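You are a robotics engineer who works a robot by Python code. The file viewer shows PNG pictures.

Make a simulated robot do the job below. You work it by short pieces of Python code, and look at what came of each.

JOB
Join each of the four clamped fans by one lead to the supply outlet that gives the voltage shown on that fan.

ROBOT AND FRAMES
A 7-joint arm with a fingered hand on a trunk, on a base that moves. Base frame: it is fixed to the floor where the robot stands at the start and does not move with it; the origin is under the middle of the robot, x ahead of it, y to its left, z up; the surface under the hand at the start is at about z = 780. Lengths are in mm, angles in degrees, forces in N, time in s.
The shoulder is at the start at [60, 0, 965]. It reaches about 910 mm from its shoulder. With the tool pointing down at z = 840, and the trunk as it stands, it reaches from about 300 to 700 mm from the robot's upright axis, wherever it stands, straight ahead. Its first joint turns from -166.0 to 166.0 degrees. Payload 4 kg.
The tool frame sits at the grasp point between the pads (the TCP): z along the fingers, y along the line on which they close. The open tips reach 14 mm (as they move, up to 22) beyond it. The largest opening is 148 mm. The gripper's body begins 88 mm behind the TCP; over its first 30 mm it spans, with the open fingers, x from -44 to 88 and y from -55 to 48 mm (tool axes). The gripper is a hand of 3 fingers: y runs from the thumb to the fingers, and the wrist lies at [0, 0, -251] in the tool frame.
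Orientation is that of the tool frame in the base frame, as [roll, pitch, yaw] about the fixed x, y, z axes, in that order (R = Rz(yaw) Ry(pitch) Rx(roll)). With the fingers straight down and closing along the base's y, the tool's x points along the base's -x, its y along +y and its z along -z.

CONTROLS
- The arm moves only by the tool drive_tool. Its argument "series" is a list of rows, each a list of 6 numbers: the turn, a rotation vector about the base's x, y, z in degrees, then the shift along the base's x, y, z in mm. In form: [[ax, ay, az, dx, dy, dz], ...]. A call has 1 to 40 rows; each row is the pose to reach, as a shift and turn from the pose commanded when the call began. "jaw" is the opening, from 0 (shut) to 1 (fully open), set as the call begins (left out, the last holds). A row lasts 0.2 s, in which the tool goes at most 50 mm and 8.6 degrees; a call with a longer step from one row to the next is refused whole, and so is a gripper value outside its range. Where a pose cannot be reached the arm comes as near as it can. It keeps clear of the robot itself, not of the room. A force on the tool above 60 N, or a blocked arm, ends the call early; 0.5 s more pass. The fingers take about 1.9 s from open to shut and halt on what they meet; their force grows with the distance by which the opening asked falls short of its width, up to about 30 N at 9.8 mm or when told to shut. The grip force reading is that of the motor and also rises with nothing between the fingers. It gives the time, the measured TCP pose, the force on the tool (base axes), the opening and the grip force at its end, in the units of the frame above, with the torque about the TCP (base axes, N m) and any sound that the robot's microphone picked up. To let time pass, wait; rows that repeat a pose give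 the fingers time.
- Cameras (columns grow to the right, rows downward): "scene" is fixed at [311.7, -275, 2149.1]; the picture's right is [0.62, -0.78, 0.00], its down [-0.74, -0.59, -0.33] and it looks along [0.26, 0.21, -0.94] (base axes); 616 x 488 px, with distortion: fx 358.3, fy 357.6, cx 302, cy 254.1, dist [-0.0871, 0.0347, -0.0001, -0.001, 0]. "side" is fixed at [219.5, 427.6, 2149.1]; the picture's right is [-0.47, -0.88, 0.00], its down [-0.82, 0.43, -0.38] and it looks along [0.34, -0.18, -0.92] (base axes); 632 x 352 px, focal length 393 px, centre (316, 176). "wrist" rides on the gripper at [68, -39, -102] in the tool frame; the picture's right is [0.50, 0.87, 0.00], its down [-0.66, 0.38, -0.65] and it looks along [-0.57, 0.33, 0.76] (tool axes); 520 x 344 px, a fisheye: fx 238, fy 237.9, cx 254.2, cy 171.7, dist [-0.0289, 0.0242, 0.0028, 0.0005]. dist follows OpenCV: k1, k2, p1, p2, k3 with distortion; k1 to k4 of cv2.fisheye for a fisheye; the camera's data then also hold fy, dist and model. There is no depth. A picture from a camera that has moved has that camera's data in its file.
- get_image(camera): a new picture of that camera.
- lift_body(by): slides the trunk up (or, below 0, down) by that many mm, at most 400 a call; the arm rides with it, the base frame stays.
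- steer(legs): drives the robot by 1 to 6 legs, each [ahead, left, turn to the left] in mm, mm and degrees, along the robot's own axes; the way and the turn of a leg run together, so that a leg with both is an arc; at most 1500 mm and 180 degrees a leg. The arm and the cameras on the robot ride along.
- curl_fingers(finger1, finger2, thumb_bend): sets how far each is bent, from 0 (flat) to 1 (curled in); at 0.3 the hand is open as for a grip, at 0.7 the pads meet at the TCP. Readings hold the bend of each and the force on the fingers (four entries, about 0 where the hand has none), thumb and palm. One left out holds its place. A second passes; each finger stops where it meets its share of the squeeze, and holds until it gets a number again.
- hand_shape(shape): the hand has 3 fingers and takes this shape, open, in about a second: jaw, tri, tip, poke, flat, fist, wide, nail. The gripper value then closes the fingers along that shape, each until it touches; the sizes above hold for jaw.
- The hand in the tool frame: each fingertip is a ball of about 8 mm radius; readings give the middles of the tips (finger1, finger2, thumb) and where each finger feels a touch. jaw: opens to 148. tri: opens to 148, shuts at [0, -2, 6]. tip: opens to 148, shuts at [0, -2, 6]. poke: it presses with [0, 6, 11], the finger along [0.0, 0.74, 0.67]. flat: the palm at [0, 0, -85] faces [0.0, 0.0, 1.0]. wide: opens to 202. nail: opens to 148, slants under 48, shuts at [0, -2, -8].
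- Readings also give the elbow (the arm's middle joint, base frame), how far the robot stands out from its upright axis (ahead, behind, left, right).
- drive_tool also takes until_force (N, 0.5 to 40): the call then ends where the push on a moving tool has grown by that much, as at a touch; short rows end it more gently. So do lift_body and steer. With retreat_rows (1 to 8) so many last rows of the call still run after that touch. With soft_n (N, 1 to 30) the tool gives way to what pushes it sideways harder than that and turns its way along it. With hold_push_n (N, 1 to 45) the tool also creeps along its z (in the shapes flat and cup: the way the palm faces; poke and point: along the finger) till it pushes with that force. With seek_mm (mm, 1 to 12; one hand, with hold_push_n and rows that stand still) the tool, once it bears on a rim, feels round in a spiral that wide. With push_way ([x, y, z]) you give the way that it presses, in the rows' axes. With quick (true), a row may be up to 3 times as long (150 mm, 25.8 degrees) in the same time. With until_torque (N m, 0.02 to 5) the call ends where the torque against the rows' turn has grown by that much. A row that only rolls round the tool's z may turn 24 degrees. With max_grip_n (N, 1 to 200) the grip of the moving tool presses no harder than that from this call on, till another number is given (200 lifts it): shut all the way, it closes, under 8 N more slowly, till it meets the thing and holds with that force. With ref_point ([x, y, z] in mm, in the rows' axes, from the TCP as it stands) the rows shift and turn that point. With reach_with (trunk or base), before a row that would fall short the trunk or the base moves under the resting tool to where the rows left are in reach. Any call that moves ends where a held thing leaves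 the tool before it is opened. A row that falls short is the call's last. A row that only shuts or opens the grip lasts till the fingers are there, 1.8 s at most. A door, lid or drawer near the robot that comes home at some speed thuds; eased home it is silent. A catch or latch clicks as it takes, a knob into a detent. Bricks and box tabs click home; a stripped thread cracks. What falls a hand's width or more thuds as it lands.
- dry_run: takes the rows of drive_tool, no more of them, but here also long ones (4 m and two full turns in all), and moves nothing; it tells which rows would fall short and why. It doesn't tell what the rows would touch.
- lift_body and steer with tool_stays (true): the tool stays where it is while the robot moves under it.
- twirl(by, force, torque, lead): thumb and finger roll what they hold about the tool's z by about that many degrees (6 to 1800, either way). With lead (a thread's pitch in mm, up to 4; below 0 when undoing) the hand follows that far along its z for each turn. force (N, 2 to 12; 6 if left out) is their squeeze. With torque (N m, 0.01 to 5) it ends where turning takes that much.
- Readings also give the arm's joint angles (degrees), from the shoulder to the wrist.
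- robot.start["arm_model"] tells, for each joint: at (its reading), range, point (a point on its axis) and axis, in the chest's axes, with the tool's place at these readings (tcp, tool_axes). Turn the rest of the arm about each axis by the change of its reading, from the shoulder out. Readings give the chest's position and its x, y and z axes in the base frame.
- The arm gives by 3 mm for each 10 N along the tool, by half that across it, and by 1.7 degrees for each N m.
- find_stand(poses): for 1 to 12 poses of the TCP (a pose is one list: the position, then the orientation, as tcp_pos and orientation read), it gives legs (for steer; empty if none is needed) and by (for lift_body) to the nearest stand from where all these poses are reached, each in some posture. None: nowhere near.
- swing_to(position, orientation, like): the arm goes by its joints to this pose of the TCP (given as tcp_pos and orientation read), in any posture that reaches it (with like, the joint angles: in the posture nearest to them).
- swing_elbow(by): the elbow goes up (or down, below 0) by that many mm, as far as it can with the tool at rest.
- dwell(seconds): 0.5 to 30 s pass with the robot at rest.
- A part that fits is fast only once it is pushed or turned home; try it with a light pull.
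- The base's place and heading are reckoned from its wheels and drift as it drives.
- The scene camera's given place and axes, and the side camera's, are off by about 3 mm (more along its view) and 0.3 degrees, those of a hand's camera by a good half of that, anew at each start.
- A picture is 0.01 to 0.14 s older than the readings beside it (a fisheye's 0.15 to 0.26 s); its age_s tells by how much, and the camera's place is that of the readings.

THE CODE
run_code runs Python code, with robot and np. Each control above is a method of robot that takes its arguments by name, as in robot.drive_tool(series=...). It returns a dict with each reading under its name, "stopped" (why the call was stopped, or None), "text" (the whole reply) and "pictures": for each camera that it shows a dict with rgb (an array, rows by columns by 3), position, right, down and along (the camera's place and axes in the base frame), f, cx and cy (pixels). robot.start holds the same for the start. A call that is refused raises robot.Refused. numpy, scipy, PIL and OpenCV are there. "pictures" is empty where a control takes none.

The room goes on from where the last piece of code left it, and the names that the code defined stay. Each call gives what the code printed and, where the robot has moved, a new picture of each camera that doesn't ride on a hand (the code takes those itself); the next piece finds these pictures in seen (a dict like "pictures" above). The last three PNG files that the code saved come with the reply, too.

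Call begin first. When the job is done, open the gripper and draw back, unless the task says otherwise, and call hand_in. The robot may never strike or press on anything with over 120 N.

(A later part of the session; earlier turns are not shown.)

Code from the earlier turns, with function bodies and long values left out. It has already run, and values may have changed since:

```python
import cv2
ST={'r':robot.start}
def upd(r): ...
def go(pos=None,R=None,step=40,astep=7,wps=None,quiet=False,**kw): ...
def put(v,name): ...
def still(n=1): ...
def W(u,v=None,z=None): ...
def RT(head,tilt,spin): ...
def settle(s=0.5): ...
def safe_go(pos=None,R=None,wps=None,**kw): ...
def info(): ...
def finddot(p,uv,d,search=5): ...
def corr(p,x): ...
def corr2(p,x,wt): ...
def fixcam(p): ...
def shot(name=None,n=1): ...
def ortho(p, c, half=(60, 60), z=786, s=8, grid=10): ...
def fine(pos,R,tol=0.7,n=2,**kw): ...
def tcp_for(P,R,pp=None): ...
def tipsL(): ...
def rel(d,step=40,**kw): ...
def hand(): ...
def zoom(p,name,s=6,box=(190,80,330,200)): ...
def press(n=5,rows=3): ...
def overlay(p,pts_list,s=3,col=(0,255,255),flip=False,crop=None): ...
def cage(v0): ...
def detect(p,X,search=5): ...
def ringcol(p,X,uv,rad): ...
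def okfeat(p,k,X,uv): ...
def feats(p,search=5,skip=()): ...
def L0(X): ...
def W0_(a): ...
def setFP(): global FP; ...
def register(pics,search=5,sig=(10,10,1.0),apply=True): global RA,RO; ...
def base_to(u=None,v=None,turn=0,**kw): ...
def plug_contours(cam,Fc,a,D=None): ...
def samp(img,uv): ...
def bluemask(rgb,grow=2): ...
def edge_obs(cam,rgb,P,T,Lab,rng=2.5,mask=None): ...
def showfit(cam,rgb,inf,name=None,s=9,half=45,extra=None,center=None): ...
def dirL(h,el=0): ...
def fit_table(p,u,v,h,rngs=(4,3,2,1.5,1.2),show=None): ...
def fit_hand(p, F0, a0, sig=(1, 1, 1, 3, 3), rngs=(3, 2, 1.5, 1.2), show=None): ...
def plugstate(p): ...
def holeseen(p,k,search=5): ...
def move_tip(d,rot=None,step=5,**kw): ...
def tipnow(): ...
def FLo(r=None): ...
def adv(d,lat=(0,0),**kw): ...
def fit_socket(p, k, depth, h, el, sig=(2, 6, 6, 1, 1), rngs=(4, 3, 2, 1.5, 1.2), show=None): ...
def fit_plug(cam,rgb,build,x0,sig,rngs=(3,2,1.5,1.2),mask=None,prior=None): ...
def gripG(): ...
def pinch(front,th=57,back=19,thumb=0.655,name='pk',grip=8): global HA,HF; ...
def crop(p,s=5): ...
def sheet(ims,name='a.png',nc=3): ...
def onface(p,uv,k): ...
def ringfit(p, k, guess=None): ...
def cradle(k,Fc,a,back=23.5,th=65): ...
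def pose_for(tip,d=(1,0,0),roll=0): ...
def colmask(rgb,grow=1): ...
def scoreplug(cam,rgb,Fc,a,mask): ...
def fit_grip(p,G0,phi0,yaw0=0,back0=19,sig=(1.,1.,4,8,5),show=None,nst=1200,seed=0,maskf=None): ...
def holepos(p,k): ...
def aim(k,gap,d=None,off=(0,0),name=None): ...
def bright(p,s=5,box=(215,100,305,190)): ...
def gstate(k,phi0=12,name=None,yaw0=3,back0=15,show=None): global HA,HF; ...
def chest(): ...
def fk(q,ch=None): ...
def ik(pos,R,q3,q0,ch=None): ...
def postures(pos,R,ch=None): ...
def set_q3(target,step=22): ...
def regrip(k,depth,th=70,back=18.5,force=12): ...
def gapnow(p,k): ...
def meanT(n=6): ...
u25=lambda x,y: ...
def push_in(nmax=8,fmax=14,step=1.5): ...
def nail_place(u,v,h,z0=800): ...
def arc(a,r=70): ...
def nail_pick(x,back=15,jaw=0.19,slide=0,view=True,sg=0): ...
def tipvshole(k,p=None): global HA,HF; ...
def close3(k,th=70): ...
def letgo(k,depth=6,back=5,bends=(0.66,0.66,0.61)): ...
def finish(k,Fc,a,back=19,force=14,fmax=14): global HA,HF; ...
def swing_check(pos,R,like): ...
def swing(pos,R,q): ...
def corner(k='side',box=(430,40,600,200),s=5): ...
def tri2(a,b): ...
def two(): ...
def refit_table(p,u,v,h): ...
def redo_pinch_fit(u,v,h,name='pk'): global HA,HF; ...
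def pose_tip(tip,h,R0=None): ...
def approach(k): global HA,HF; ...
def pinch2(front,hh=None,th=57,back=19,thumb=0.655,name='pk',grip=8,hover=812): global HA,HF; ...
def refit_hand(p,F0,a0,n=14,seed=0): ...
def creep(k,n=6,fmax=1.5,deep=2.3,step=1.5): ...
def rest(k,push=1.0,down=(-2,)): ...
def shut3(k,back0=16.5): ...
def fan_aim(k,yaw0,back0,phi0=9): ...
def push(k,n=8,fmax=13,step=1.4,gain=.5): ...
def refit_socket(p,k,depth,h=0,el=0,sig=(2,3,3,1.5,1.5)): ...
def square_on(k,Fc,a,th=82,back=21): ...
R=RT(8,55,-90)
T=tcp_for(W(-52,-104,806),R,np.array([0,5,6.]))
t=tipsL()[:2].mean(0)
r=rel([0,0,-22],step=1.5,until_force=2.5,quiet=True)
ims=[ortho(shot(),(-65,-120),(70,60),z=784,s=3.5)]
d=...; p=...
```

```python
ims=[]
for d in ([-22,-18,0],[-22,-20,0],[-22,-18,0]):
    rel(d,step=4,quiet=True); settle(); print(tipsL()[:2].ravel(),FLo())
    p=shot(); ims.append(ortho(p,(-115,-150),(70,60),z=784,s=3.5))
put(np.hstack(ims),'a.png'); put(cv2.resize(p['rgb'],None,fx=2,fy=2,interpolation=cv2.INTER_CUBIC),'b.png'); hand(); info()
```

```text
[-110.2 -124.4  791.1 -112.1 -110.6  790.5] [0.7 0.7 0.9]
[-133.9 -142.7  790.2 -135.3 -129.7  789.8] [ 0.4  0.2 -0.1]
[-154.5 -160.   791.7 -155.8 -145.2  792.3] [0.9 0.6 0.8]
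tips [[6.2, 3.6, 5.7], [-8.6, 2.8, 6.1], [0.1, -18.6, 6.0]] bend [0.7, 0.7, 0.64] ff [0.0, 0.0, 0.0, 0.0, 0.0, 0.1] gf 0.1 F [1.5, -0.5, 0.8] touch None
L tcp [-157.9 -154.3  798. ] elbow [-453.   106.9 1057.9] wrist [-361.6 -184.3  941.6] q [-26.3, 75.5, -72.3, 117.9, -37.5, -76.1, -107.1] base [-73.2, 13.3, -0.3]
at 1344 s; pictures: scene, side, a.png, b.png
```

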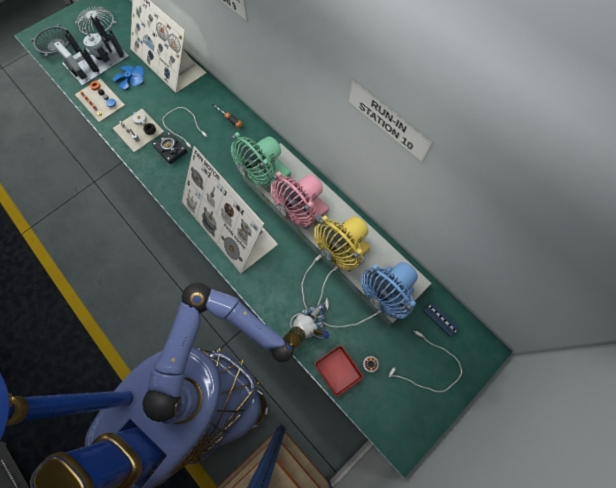

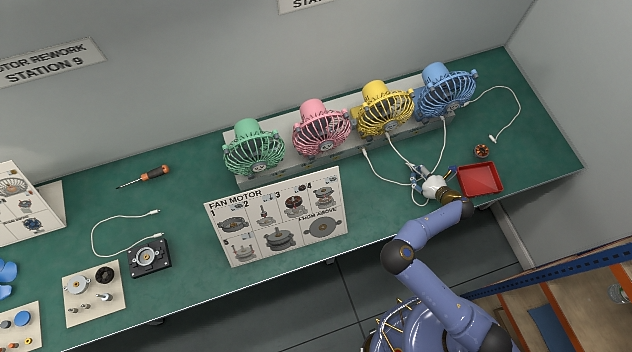

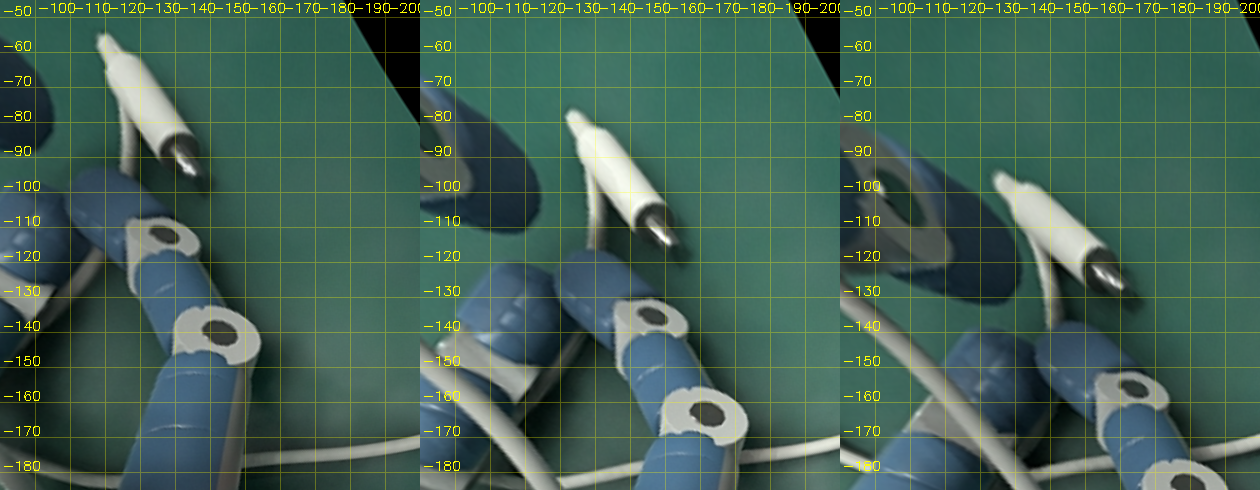

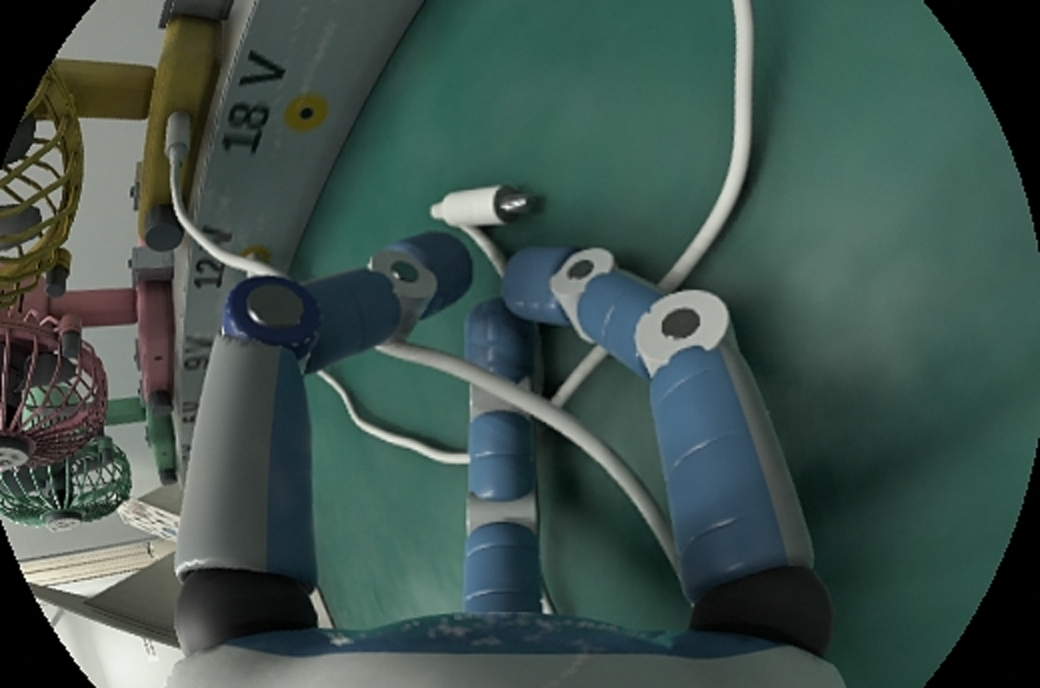

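```python
rel([0,0,14],step=4,quiet=True)
upd(robot.drive_tool(series=still(6),jaw=0.6,max_grip_n=12)); hand()
rel([-15,25,25],step=8,quiet=True); settle()
p=shot(); put(cv2.resize(p['rgb'],None,fx=2,fy=2,interpolation=cv2.INTER_CUBIC),'b.png'); hand(); info(); print(tipsL())
```

```text
tips [[46.0, 24.9, 5.7], [-46.7, 24.9, 5.9], [-0.8, -52.6, 5.7]] bend [0.46, 0.46, 0.46] ff [9.2, 8.3, 0.1, 0.0, 0.1, 0.0] gf 0.1 F [2.9, -0.7, 17.9] touch [[46.3, 29.1, 14.3], [-45.0, 29.9, 14.8], None]
tips [[45.7, 27.4, 6.1], [-45.7, 26.8, 5.6], [-0.8, -52.6, 5.7]] bend [0.46, 0.46, 0.46] ff [0.0, 0.1, 0.0, 0.0, 0.0, 0.0] gf 0.1 F [-0.6, 0.8, -0.8] touch None
L tcp [-174.5 -130.1  832.2] elbow [-477.4  126.2 1087.1] wrist [-378.  -159.6  976.2] q [-32.3, 70.9, -76.2, 123.3, -41.4, -75.3, -105.8] base [-73.2, 13.3, -0.3]
[[-178.7 -176.7  806.1]
 [-191.7  -86.3  807.2]
 [-140.1 -124.5  872. ]]
at 1350 s; pictures: scene, side, b.png
```

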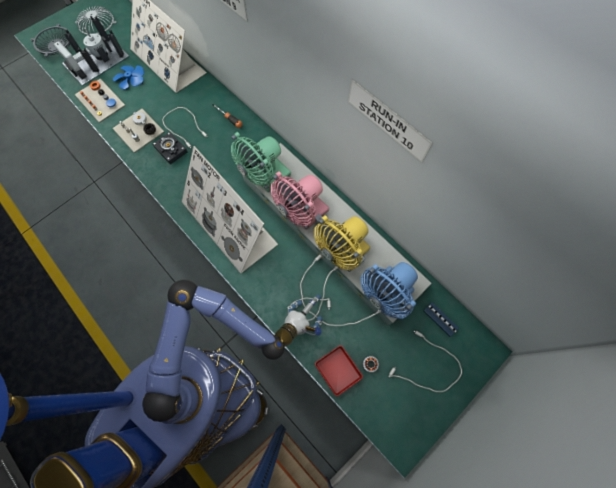

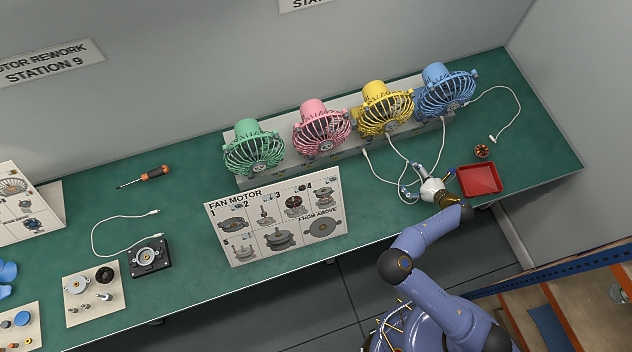

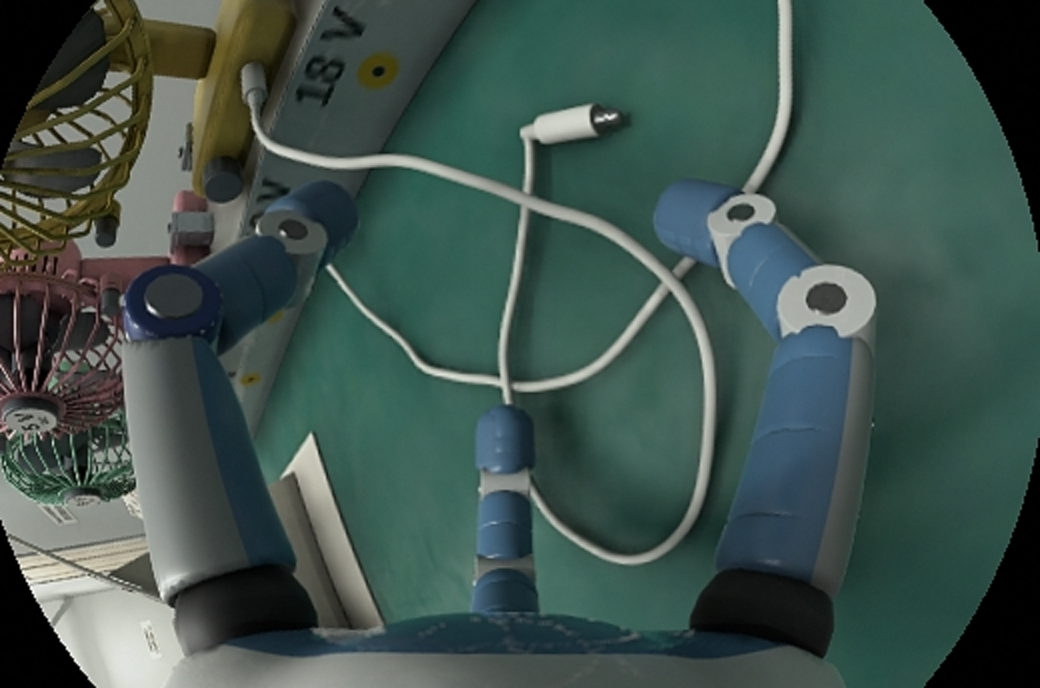

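```python
rel([0,0,40],step=10,quiet=True); settle()
p=shot('now',n=2); put(ortho(p,(-140,-140),(130,150),z=784,s=3.6,grid=20),'a.png'); info()
```

```text
L tcp [-172.7 -129.5  871.2] elbow [-487.   127.8 1113.8] wrist [-376.2 -159.  1015.2] q [-34.0, 66.8, -80.9, 122.9, -47.6, -74.3, -102.9] base [-73.2, 13.3, -0.3]
at 1352 s; pictures: scene, side, a.png
```

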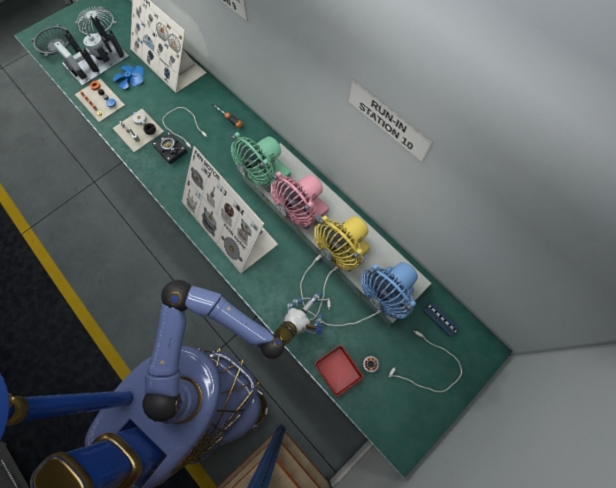

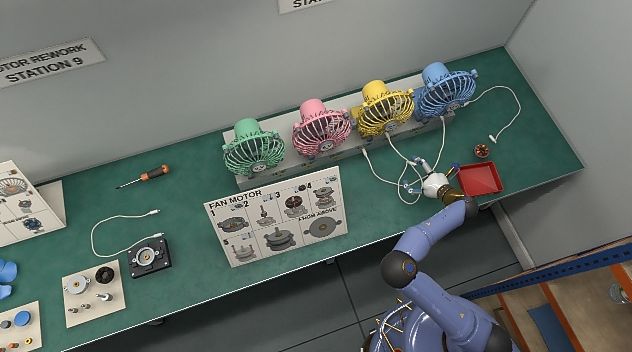

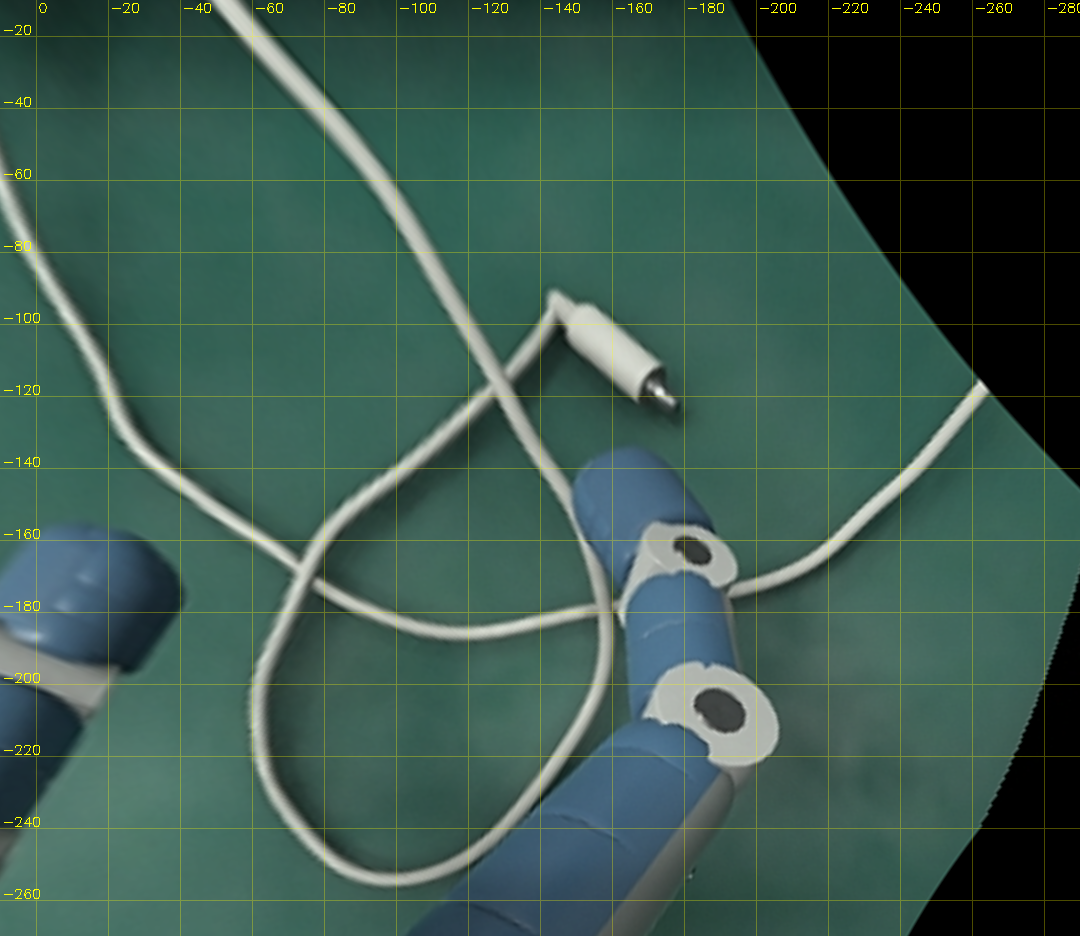

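```python
upd(robot.curl_fingers(finger1=0.70,finger2=0.70,thumb_bend=0.64)); upd(robot.curl_fingers(finger1=0.70,finger2=0.70,thumb_bend=0.64)); hand()
R=RT(8,55,-90); F2=np.array([-7,3.5,6.])
safe_go(tcp_for(W(-137,-152,812),R,F2),R,step=12,quiet=True); settle()
p=shot(); x,inf=fit_table(p,-116,-170,-134)
r=rel([0,0,-21],step=2,until_force=2,quiet=True); settle(); print(r['stopped'],tipsL()[:2].ravel())
J=np.array([-93,-144.]); ims=[]
for angs in([-150,-135,-120],[-105,-90,-75]):
    wps=[(tcp_for(W(*(J+40*dirL(a)[:2]),791),R,F2),R) for a in angs]
    go(wps=wps,step=3,quiet=True,until_force=4); settle(); print(tipsL()[:2].ravel())
    p=shot(); ims.append(ortho(p,(-95,-160),(65,65),z=786,s=4.5))
put(np.hstack(ims),'a.png'); put(cv2.resize(p['rgb'],None,fx=2,fy=2,interpolation=cv2.INTER_CUBIC),'b.png')
```

```text
tips [[14.8, 7.5, 8.7], [-12.7, 8.3, 8.0], [0.3, -19.4, 6.5]] bend [0.65, 0.65, 0.64] ff [0.1, 0.0, 0.1, 0.1, 0.0, 0.0] gf 0.0 F [0.5, 0.0, -0.3] touch None
table fit: front [-112.2, -170.2, -131.6] 44 0.37
None [-135.6 -167.2  791.3 -138.1 -152.   790.9]
[-113.6 -192.5  791.8 -116.  -177.3  791.3]
[ -80.3 -195.4  790.8  -82.7 -180.1  790.3]
at 1368 s; pictures: scene, side, a.png, b.png
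```

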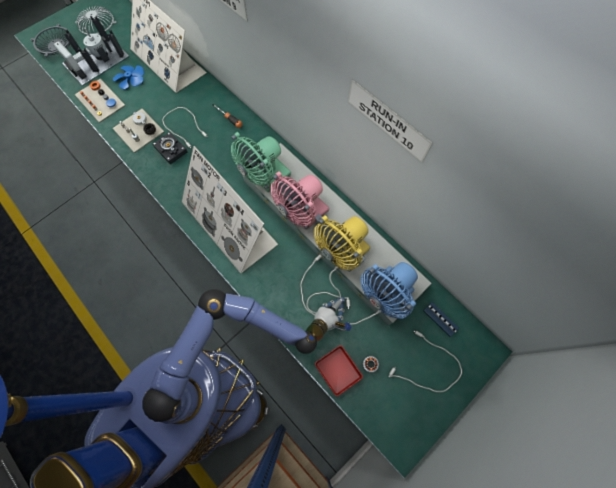

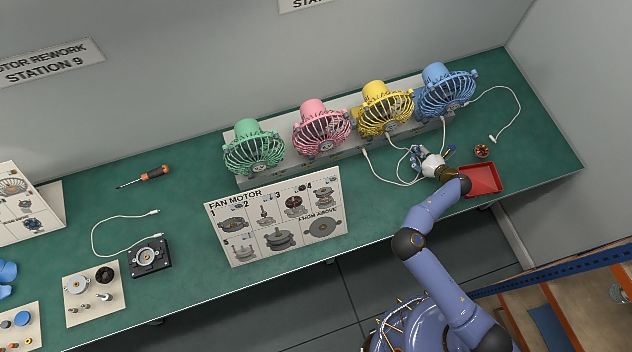

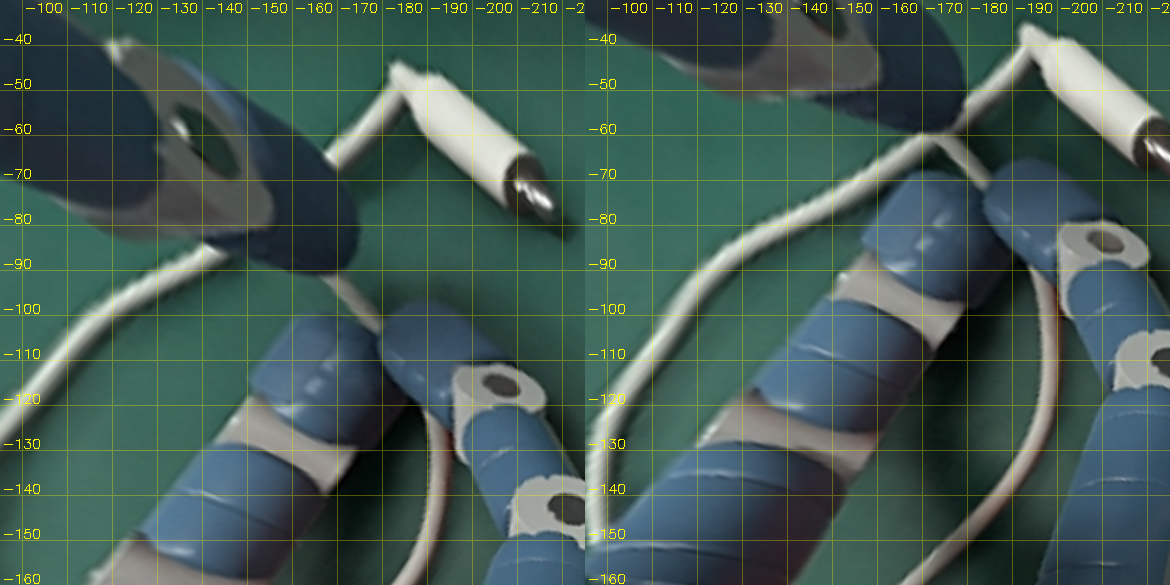

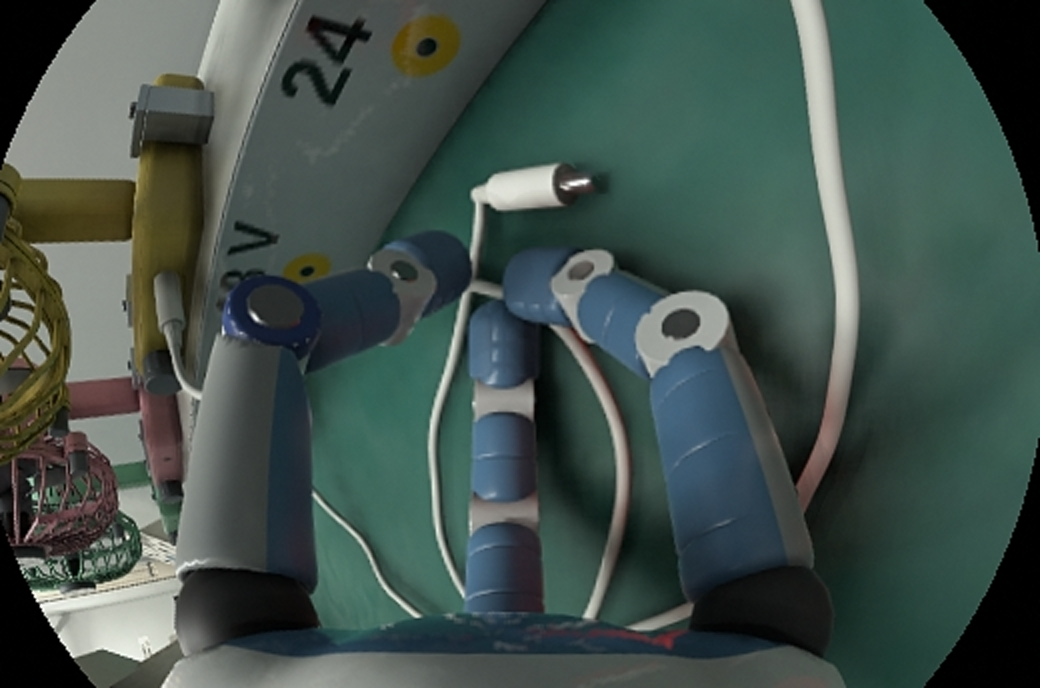

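```python
rel([0,0,25],step=5,quiet=True); upd(robot.drive_tool(series=still(5),jaw=0.45,max_grip_n=12)); rel([-10,0,25],step=8,quiet=True); settle()
p=shot('now',n=2); put(ortho(p,(-120,-170),(120,140),z=784,s=3.8,grid=20),'a.png'); put(cv2.resize(p['rgb'],None,fx=2,fy=2,interpolation=cv2.INTER_CUBIC),'b.png'); info()
```

```text
L tcp [ -93.3 -189.1  845.8] elbow [-436.6   63.3 1078.5] wrist [-297.  -217.1  989.8] q [-18.9, 73.1, -75.3, 102.0, -45.9, -70.6, -98.0] base [-73.2, 13.3, -0.3]
at 1373 s; pictures: scene, side, a.png, b.png
```

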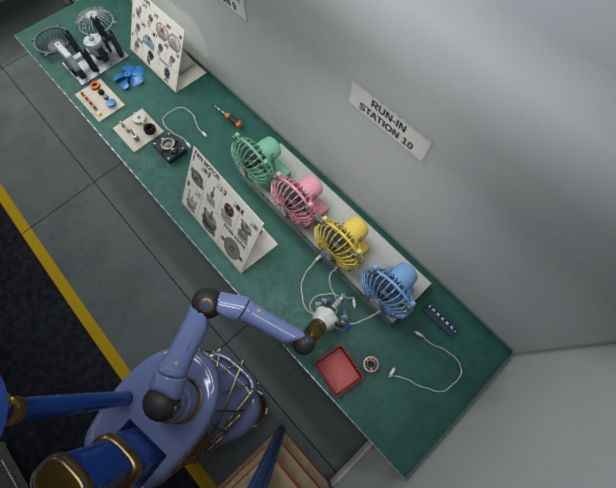

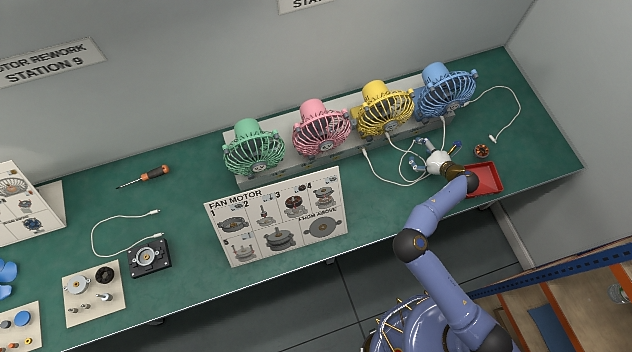

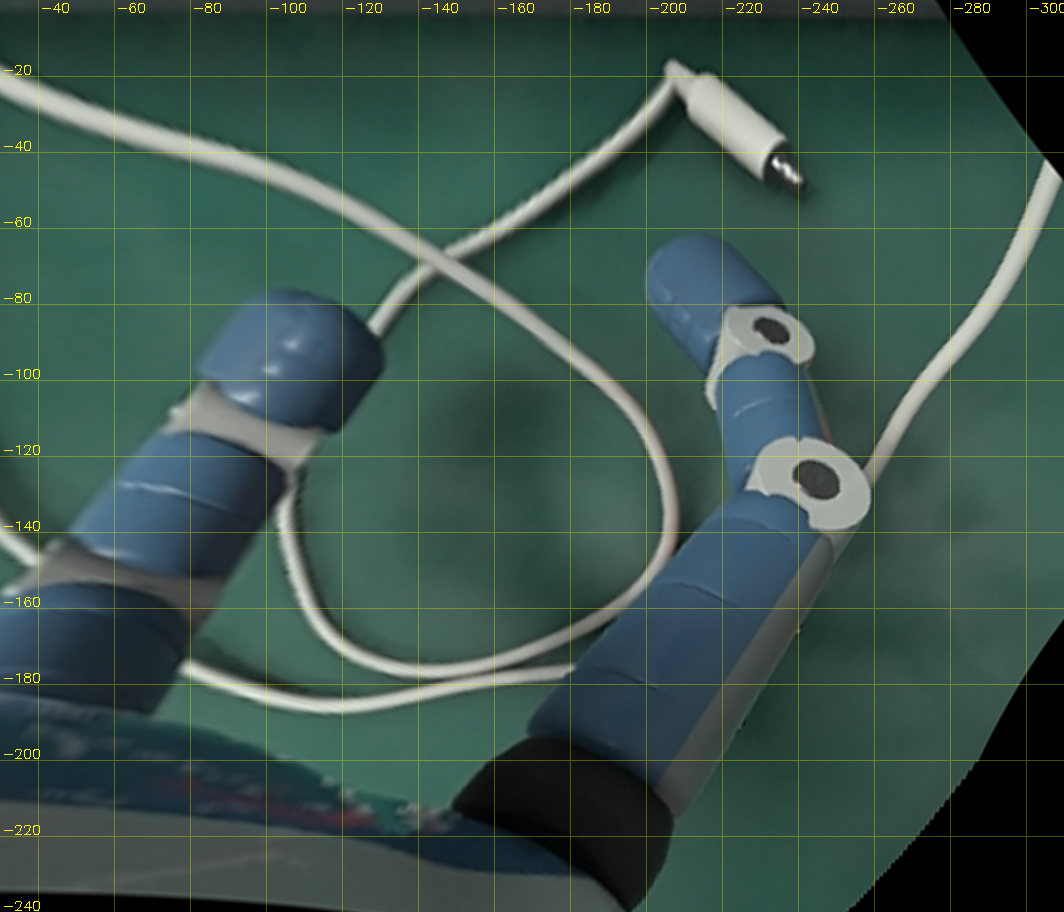

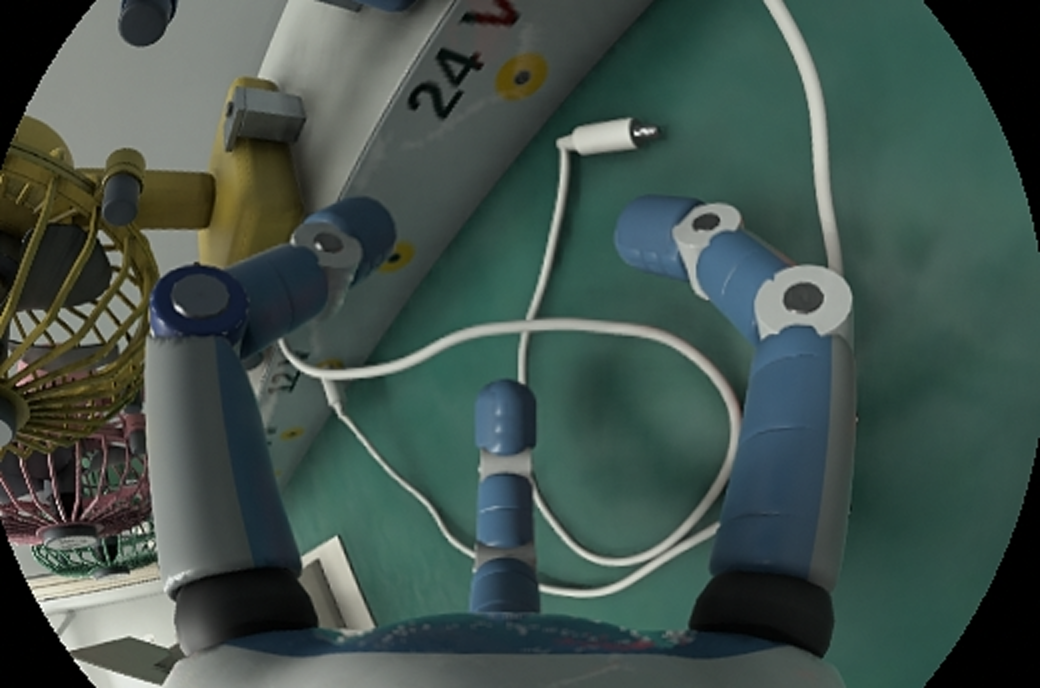

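```python
upd(robot.curl_fingers(finger1=0.60,finger2=0.60,thumb_bend=0.65)); upd(robot.curl_fingers(finger1=0.60,finger2=0.60,thumb_bend=0.65)); hand()
R=RT(-45,55,-90); F2=np.array(ST['r']['fingertips'][1])
safe_go(wps=[(tcp_for(W(-70,-185,835),R,F2),R),(tcp_for(W(-36,-192,808),R,F2),R)],step=12,astep=5,quiet=True); settle(); hand(); info(); print(tipsL())
p=shot('now',n=2); put(ortho(p,(-45,-210),(50,60),z=783,s=7),'a.png'); put(cv2.resize(p['rgb'],None,fx=2,fy=2,interpolation=cv2.INTER_CUBIC),'b.png'); x,inf=fit_table(p,-42,-234,-131)
```

```text
tips [[23.4, 13.2, 6.2], [-23.4, 13.0, 5.5], [0.1, -17.9, 6.2]] bend [0.6, 0.6, 0.65] ff [0.0, 0.0, 0.1, 0.0, 0.0, 0.1] gf 0.1 F [-1.1, 0.7, 0.6] touch None
tips [[23.4, 13.2, 6.2], [-22.7, 14.0, 6.5], [0.1, -17.9, 6.2]] bend [0.6, 0.6, 0.65] ff [0.1, 0.1, 0.1, 0.0, 0.0, 0.0] gf 0.1 F [0.0, -0.6, 0.3] touch None
L tcp [ -50.3 -209.3  822.4] elbow [-452.8  120.1 1026.9] wrist [-196.6  -64.5  966. ] q [-29.1, 80.9, -75.9, 82.2, -106.5, -22.5, 6.6] base [-73.2, 13.3, -0.3]
[[ -68.5 -224.1  807.9]
 [ -36.1 -191.2  807.3]
 [ -39.5 -220.2  833.5]]
table fit: front [-44.0, -233.4, -132.1] 44 0.31
at 1379 s; pictures: scene, side, a.png, b.png
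```

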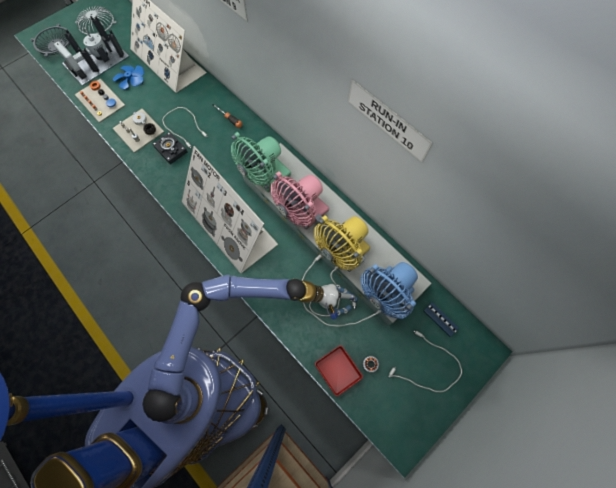

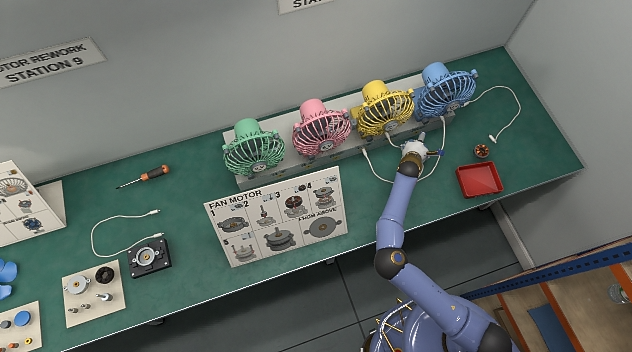

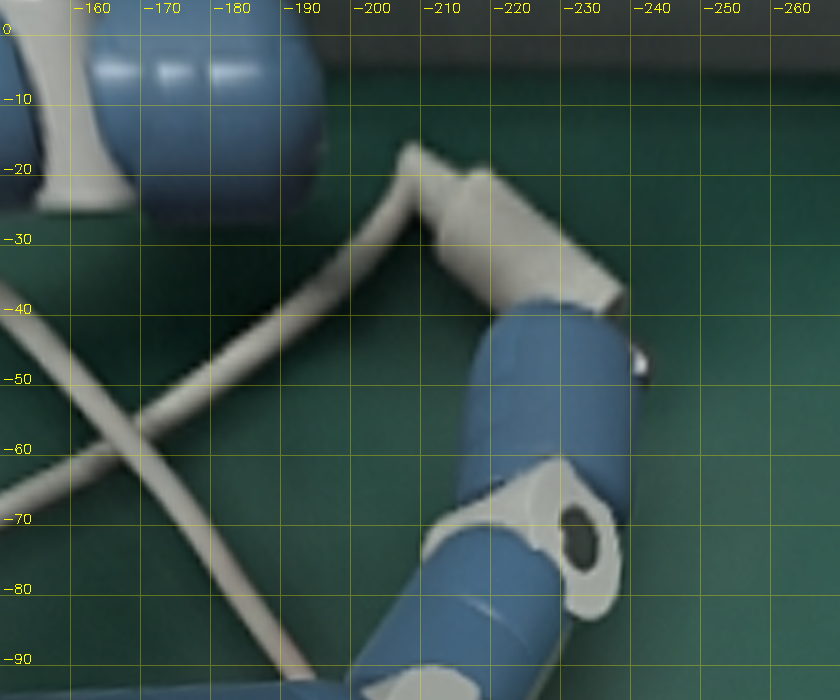

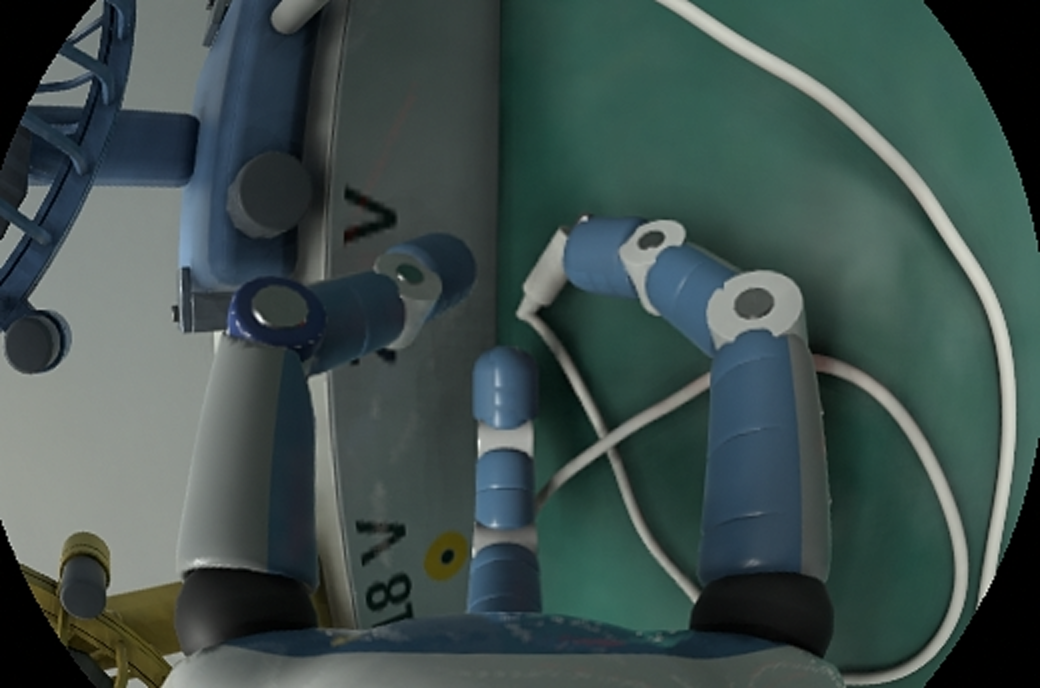

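```python
t=tipsL()[1]; rel(np.array([-34,-199,t[2]-6])-t,step=3,quiet=True); settle(); print(tipsL()[1])
r=rel([0,0,-14],step=1.2,until_force=2.5,quiet=True); settle(); print(r['stopped'] is not None,tipsL()[:2].ravel(),FLo()); hand()
ims=[ortho(shot(),(-65,-220),(60,50),z=784,s=4)]
for d in ([-25,-5,0],[-30,-8,0]):
    rel(d,step=3,quiet=True); settle(); print(tipsL()[:2].ravel(),FLo())
    p=shot(); ims.append(ortho(p,(-65,-220),(60,50),z=784,s=4))
put(np.hstack(ims),'a.png'); put(cv2.resize(p['rgb'],None,fx=2,fy=2,interpolation=cv2.INTER_CUBIC),'b.png'); hand(); info()
```

```text
[ -34.  -201.5  801.5]
True [ -66.9 -234.3  790.1  -34.2 -202.3  791.7] [0.7 0.4 1.3]
tips [[23.4, 13.2, 6.2], [-22.4, 11.8, 5.9], [0.1, -17.9, 6.2]] bend [0.6, 0.6, 0.65] ff [0.1, 0.1, 0.0, 0.1, 0.0, 0.0] gf 0.0 F [0.7, 0.6, 1.0] touch None
[ -90.8 -238.8  789.6  -56.8 -205.7  791.2] [1.  0.8 1.4]
[-119.6 -247.7  790.   -86.  -214.7  792.3] [1.1 0.2 1. ]
tips [[23.4, 13.2, 6.2], [-23.8, 11.3, 5.4], [0.1, -17.9, 6.2]] bend [0.6, 0.6, 0.65] ff [0.1, 0.0, 0.0, 0.0, 0.0, 0.0] gf 0.0 F [0.8, -0.2, 2.1] touch None
L tcp [-101.4 -233.   804.5] elbow [-465.8  114.2 1082. ] wrist [-247.7  -88.2  948.1] q [-28.9, 70.6, -64.4, 96.2, -82.5, -9.7, -28.4] base [-73.2, 13.3, -0.3]
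at 1391 s; pictures: scene, side, a.png, b.png
```

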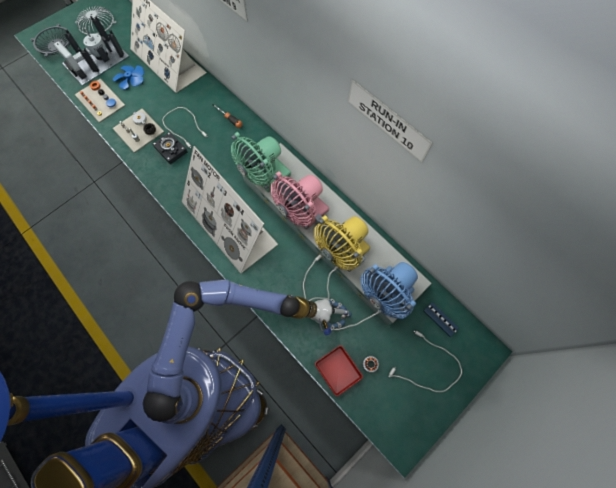

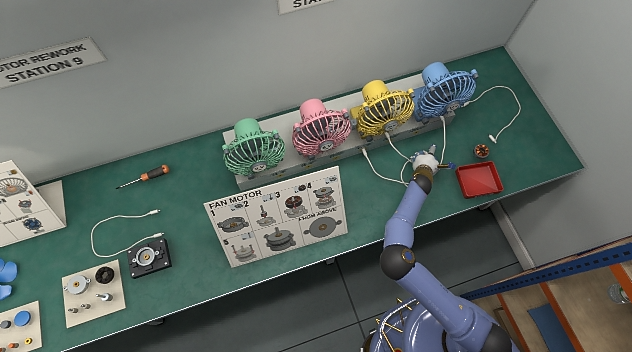

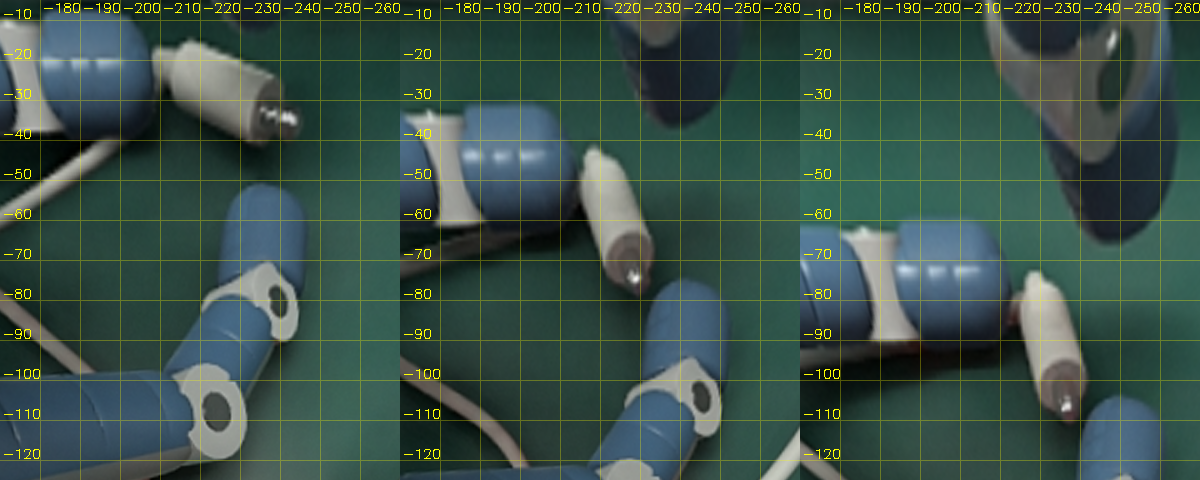

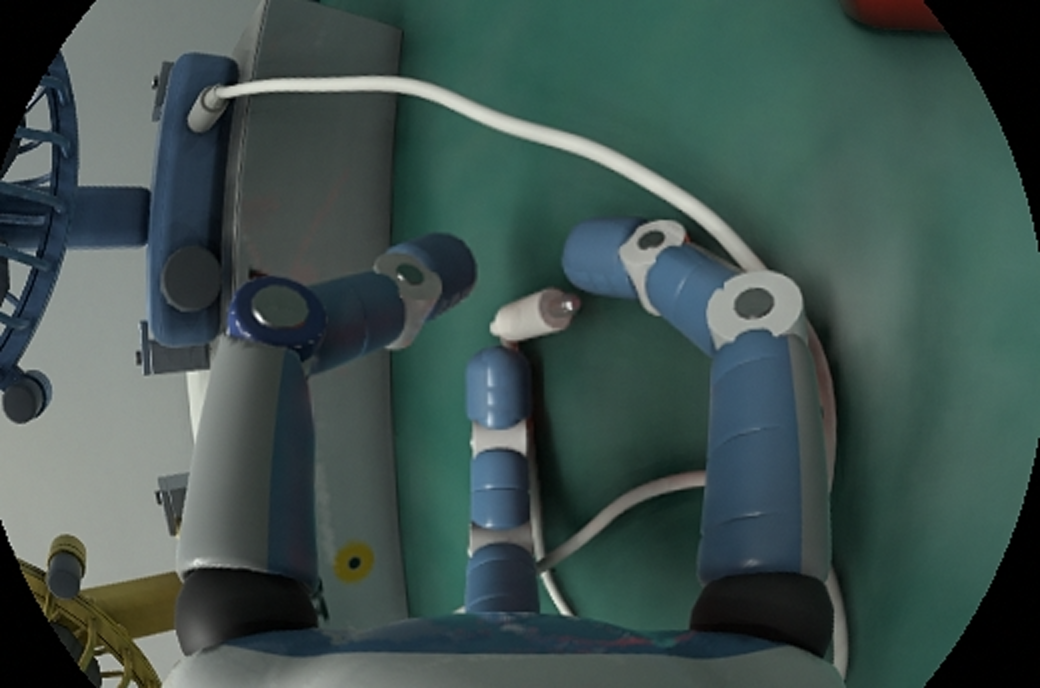

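```python
ims=[]
for i in range(3):
    rel([1.5,1.5,0],quiet=True); settle(); print(tipsL()[:2].ravel(),FLo())
    p=shot(); ims.append(bright(p,s=4,box=(220,100,320,200)))
put(np.hstack(ims),'a.png'); put(ortho(p,(-100,-225),(50,50),z=786,s=7),'b.png')
```

```text
[-118.6 -246.   790.   -86.1 -214.9  791.7] [ 0.3 -0.8  1.4]
[-118.1 -243.1  786.9  -86.5 -211.1  789.4] [ 0.8 -1.2  2.1]
[-116.  -242.6  788.1  -84.5 -211.6  790.2] [-0.5 -0.9  1.7]
at 1396 s; pictures: scene, side, a.png, b.png
```

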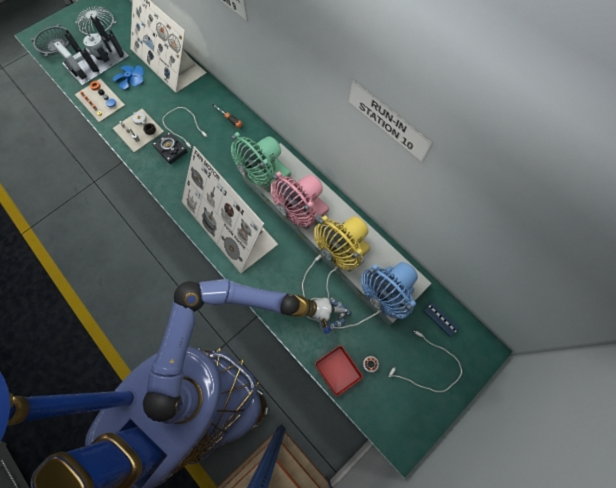

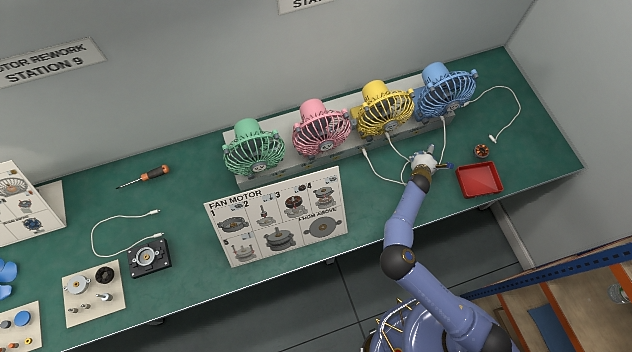

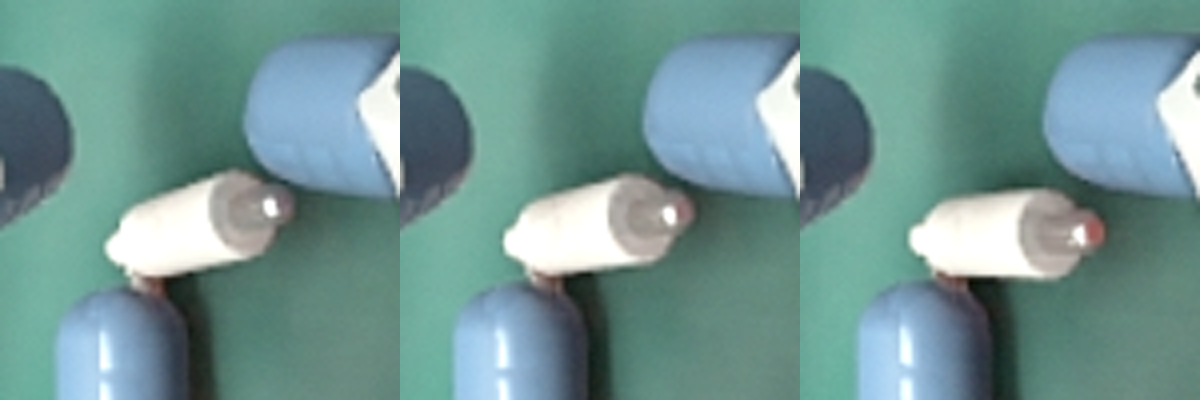

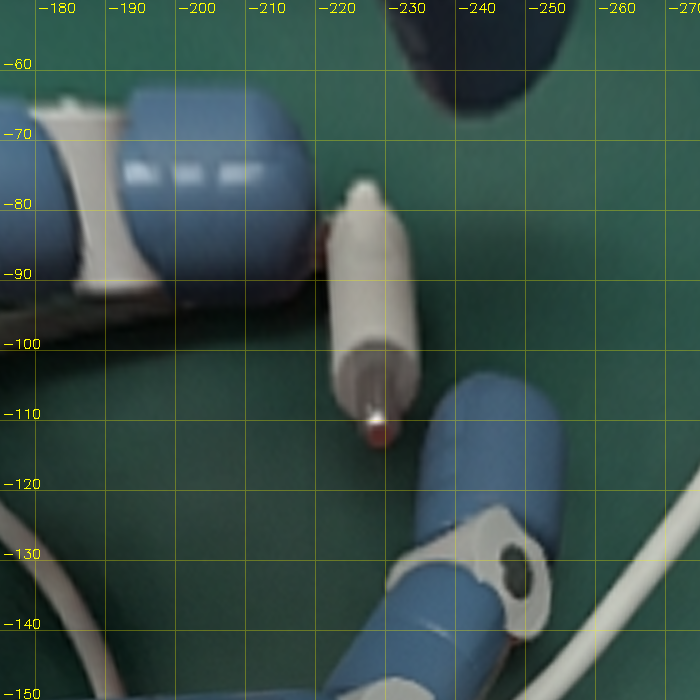

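```python
rel([-28,8,0],step=3,quiet=True); settle(); print(tipsL()[:2].ravel(),FLo())
rel([0,0,2],step=0.7,quiet=True); settle(); ims=[bright(shot(),s=4,box=(220,100,320,200))]
rel([0,0,4],step=1,quiet=True); settle(); ims.append(bright(shot(),s=4,box=(220,100,320,200)))
rel([0,0,25],step=5,quiet=True); settle(); ims.append(bright(shot(),s=4,box=(220,100,320,200)))
put(np.hstack(ims),'a.png')
upd(robot.drive_tool(series=still(5),jaw=0.45)); rel([0,0,25],step=8,quiet=True); settle(1)
p=shot('now',n=2); put(ortho(p,(-130,-200),(120,130),z=784,s=3.8,grid=20),'b.png'); info()
```

```text
[-145.7 -233.8  789.8 -112.2 -201.3  792. ] [ 1.2 -0.2  1.8]
L tcp [-128.9 -218.5  859.2] elbow [-496.2  135.4 1123. ] wrist [-275.1  -73.6 1002.8] q [-35.2, 63.1, -69.2, 103.5, -93.4, -11.2, -22.4] base [-73.2, 13.3, -0.3]
at 1411 s; pictures: scene, side, a.png, b.png
```

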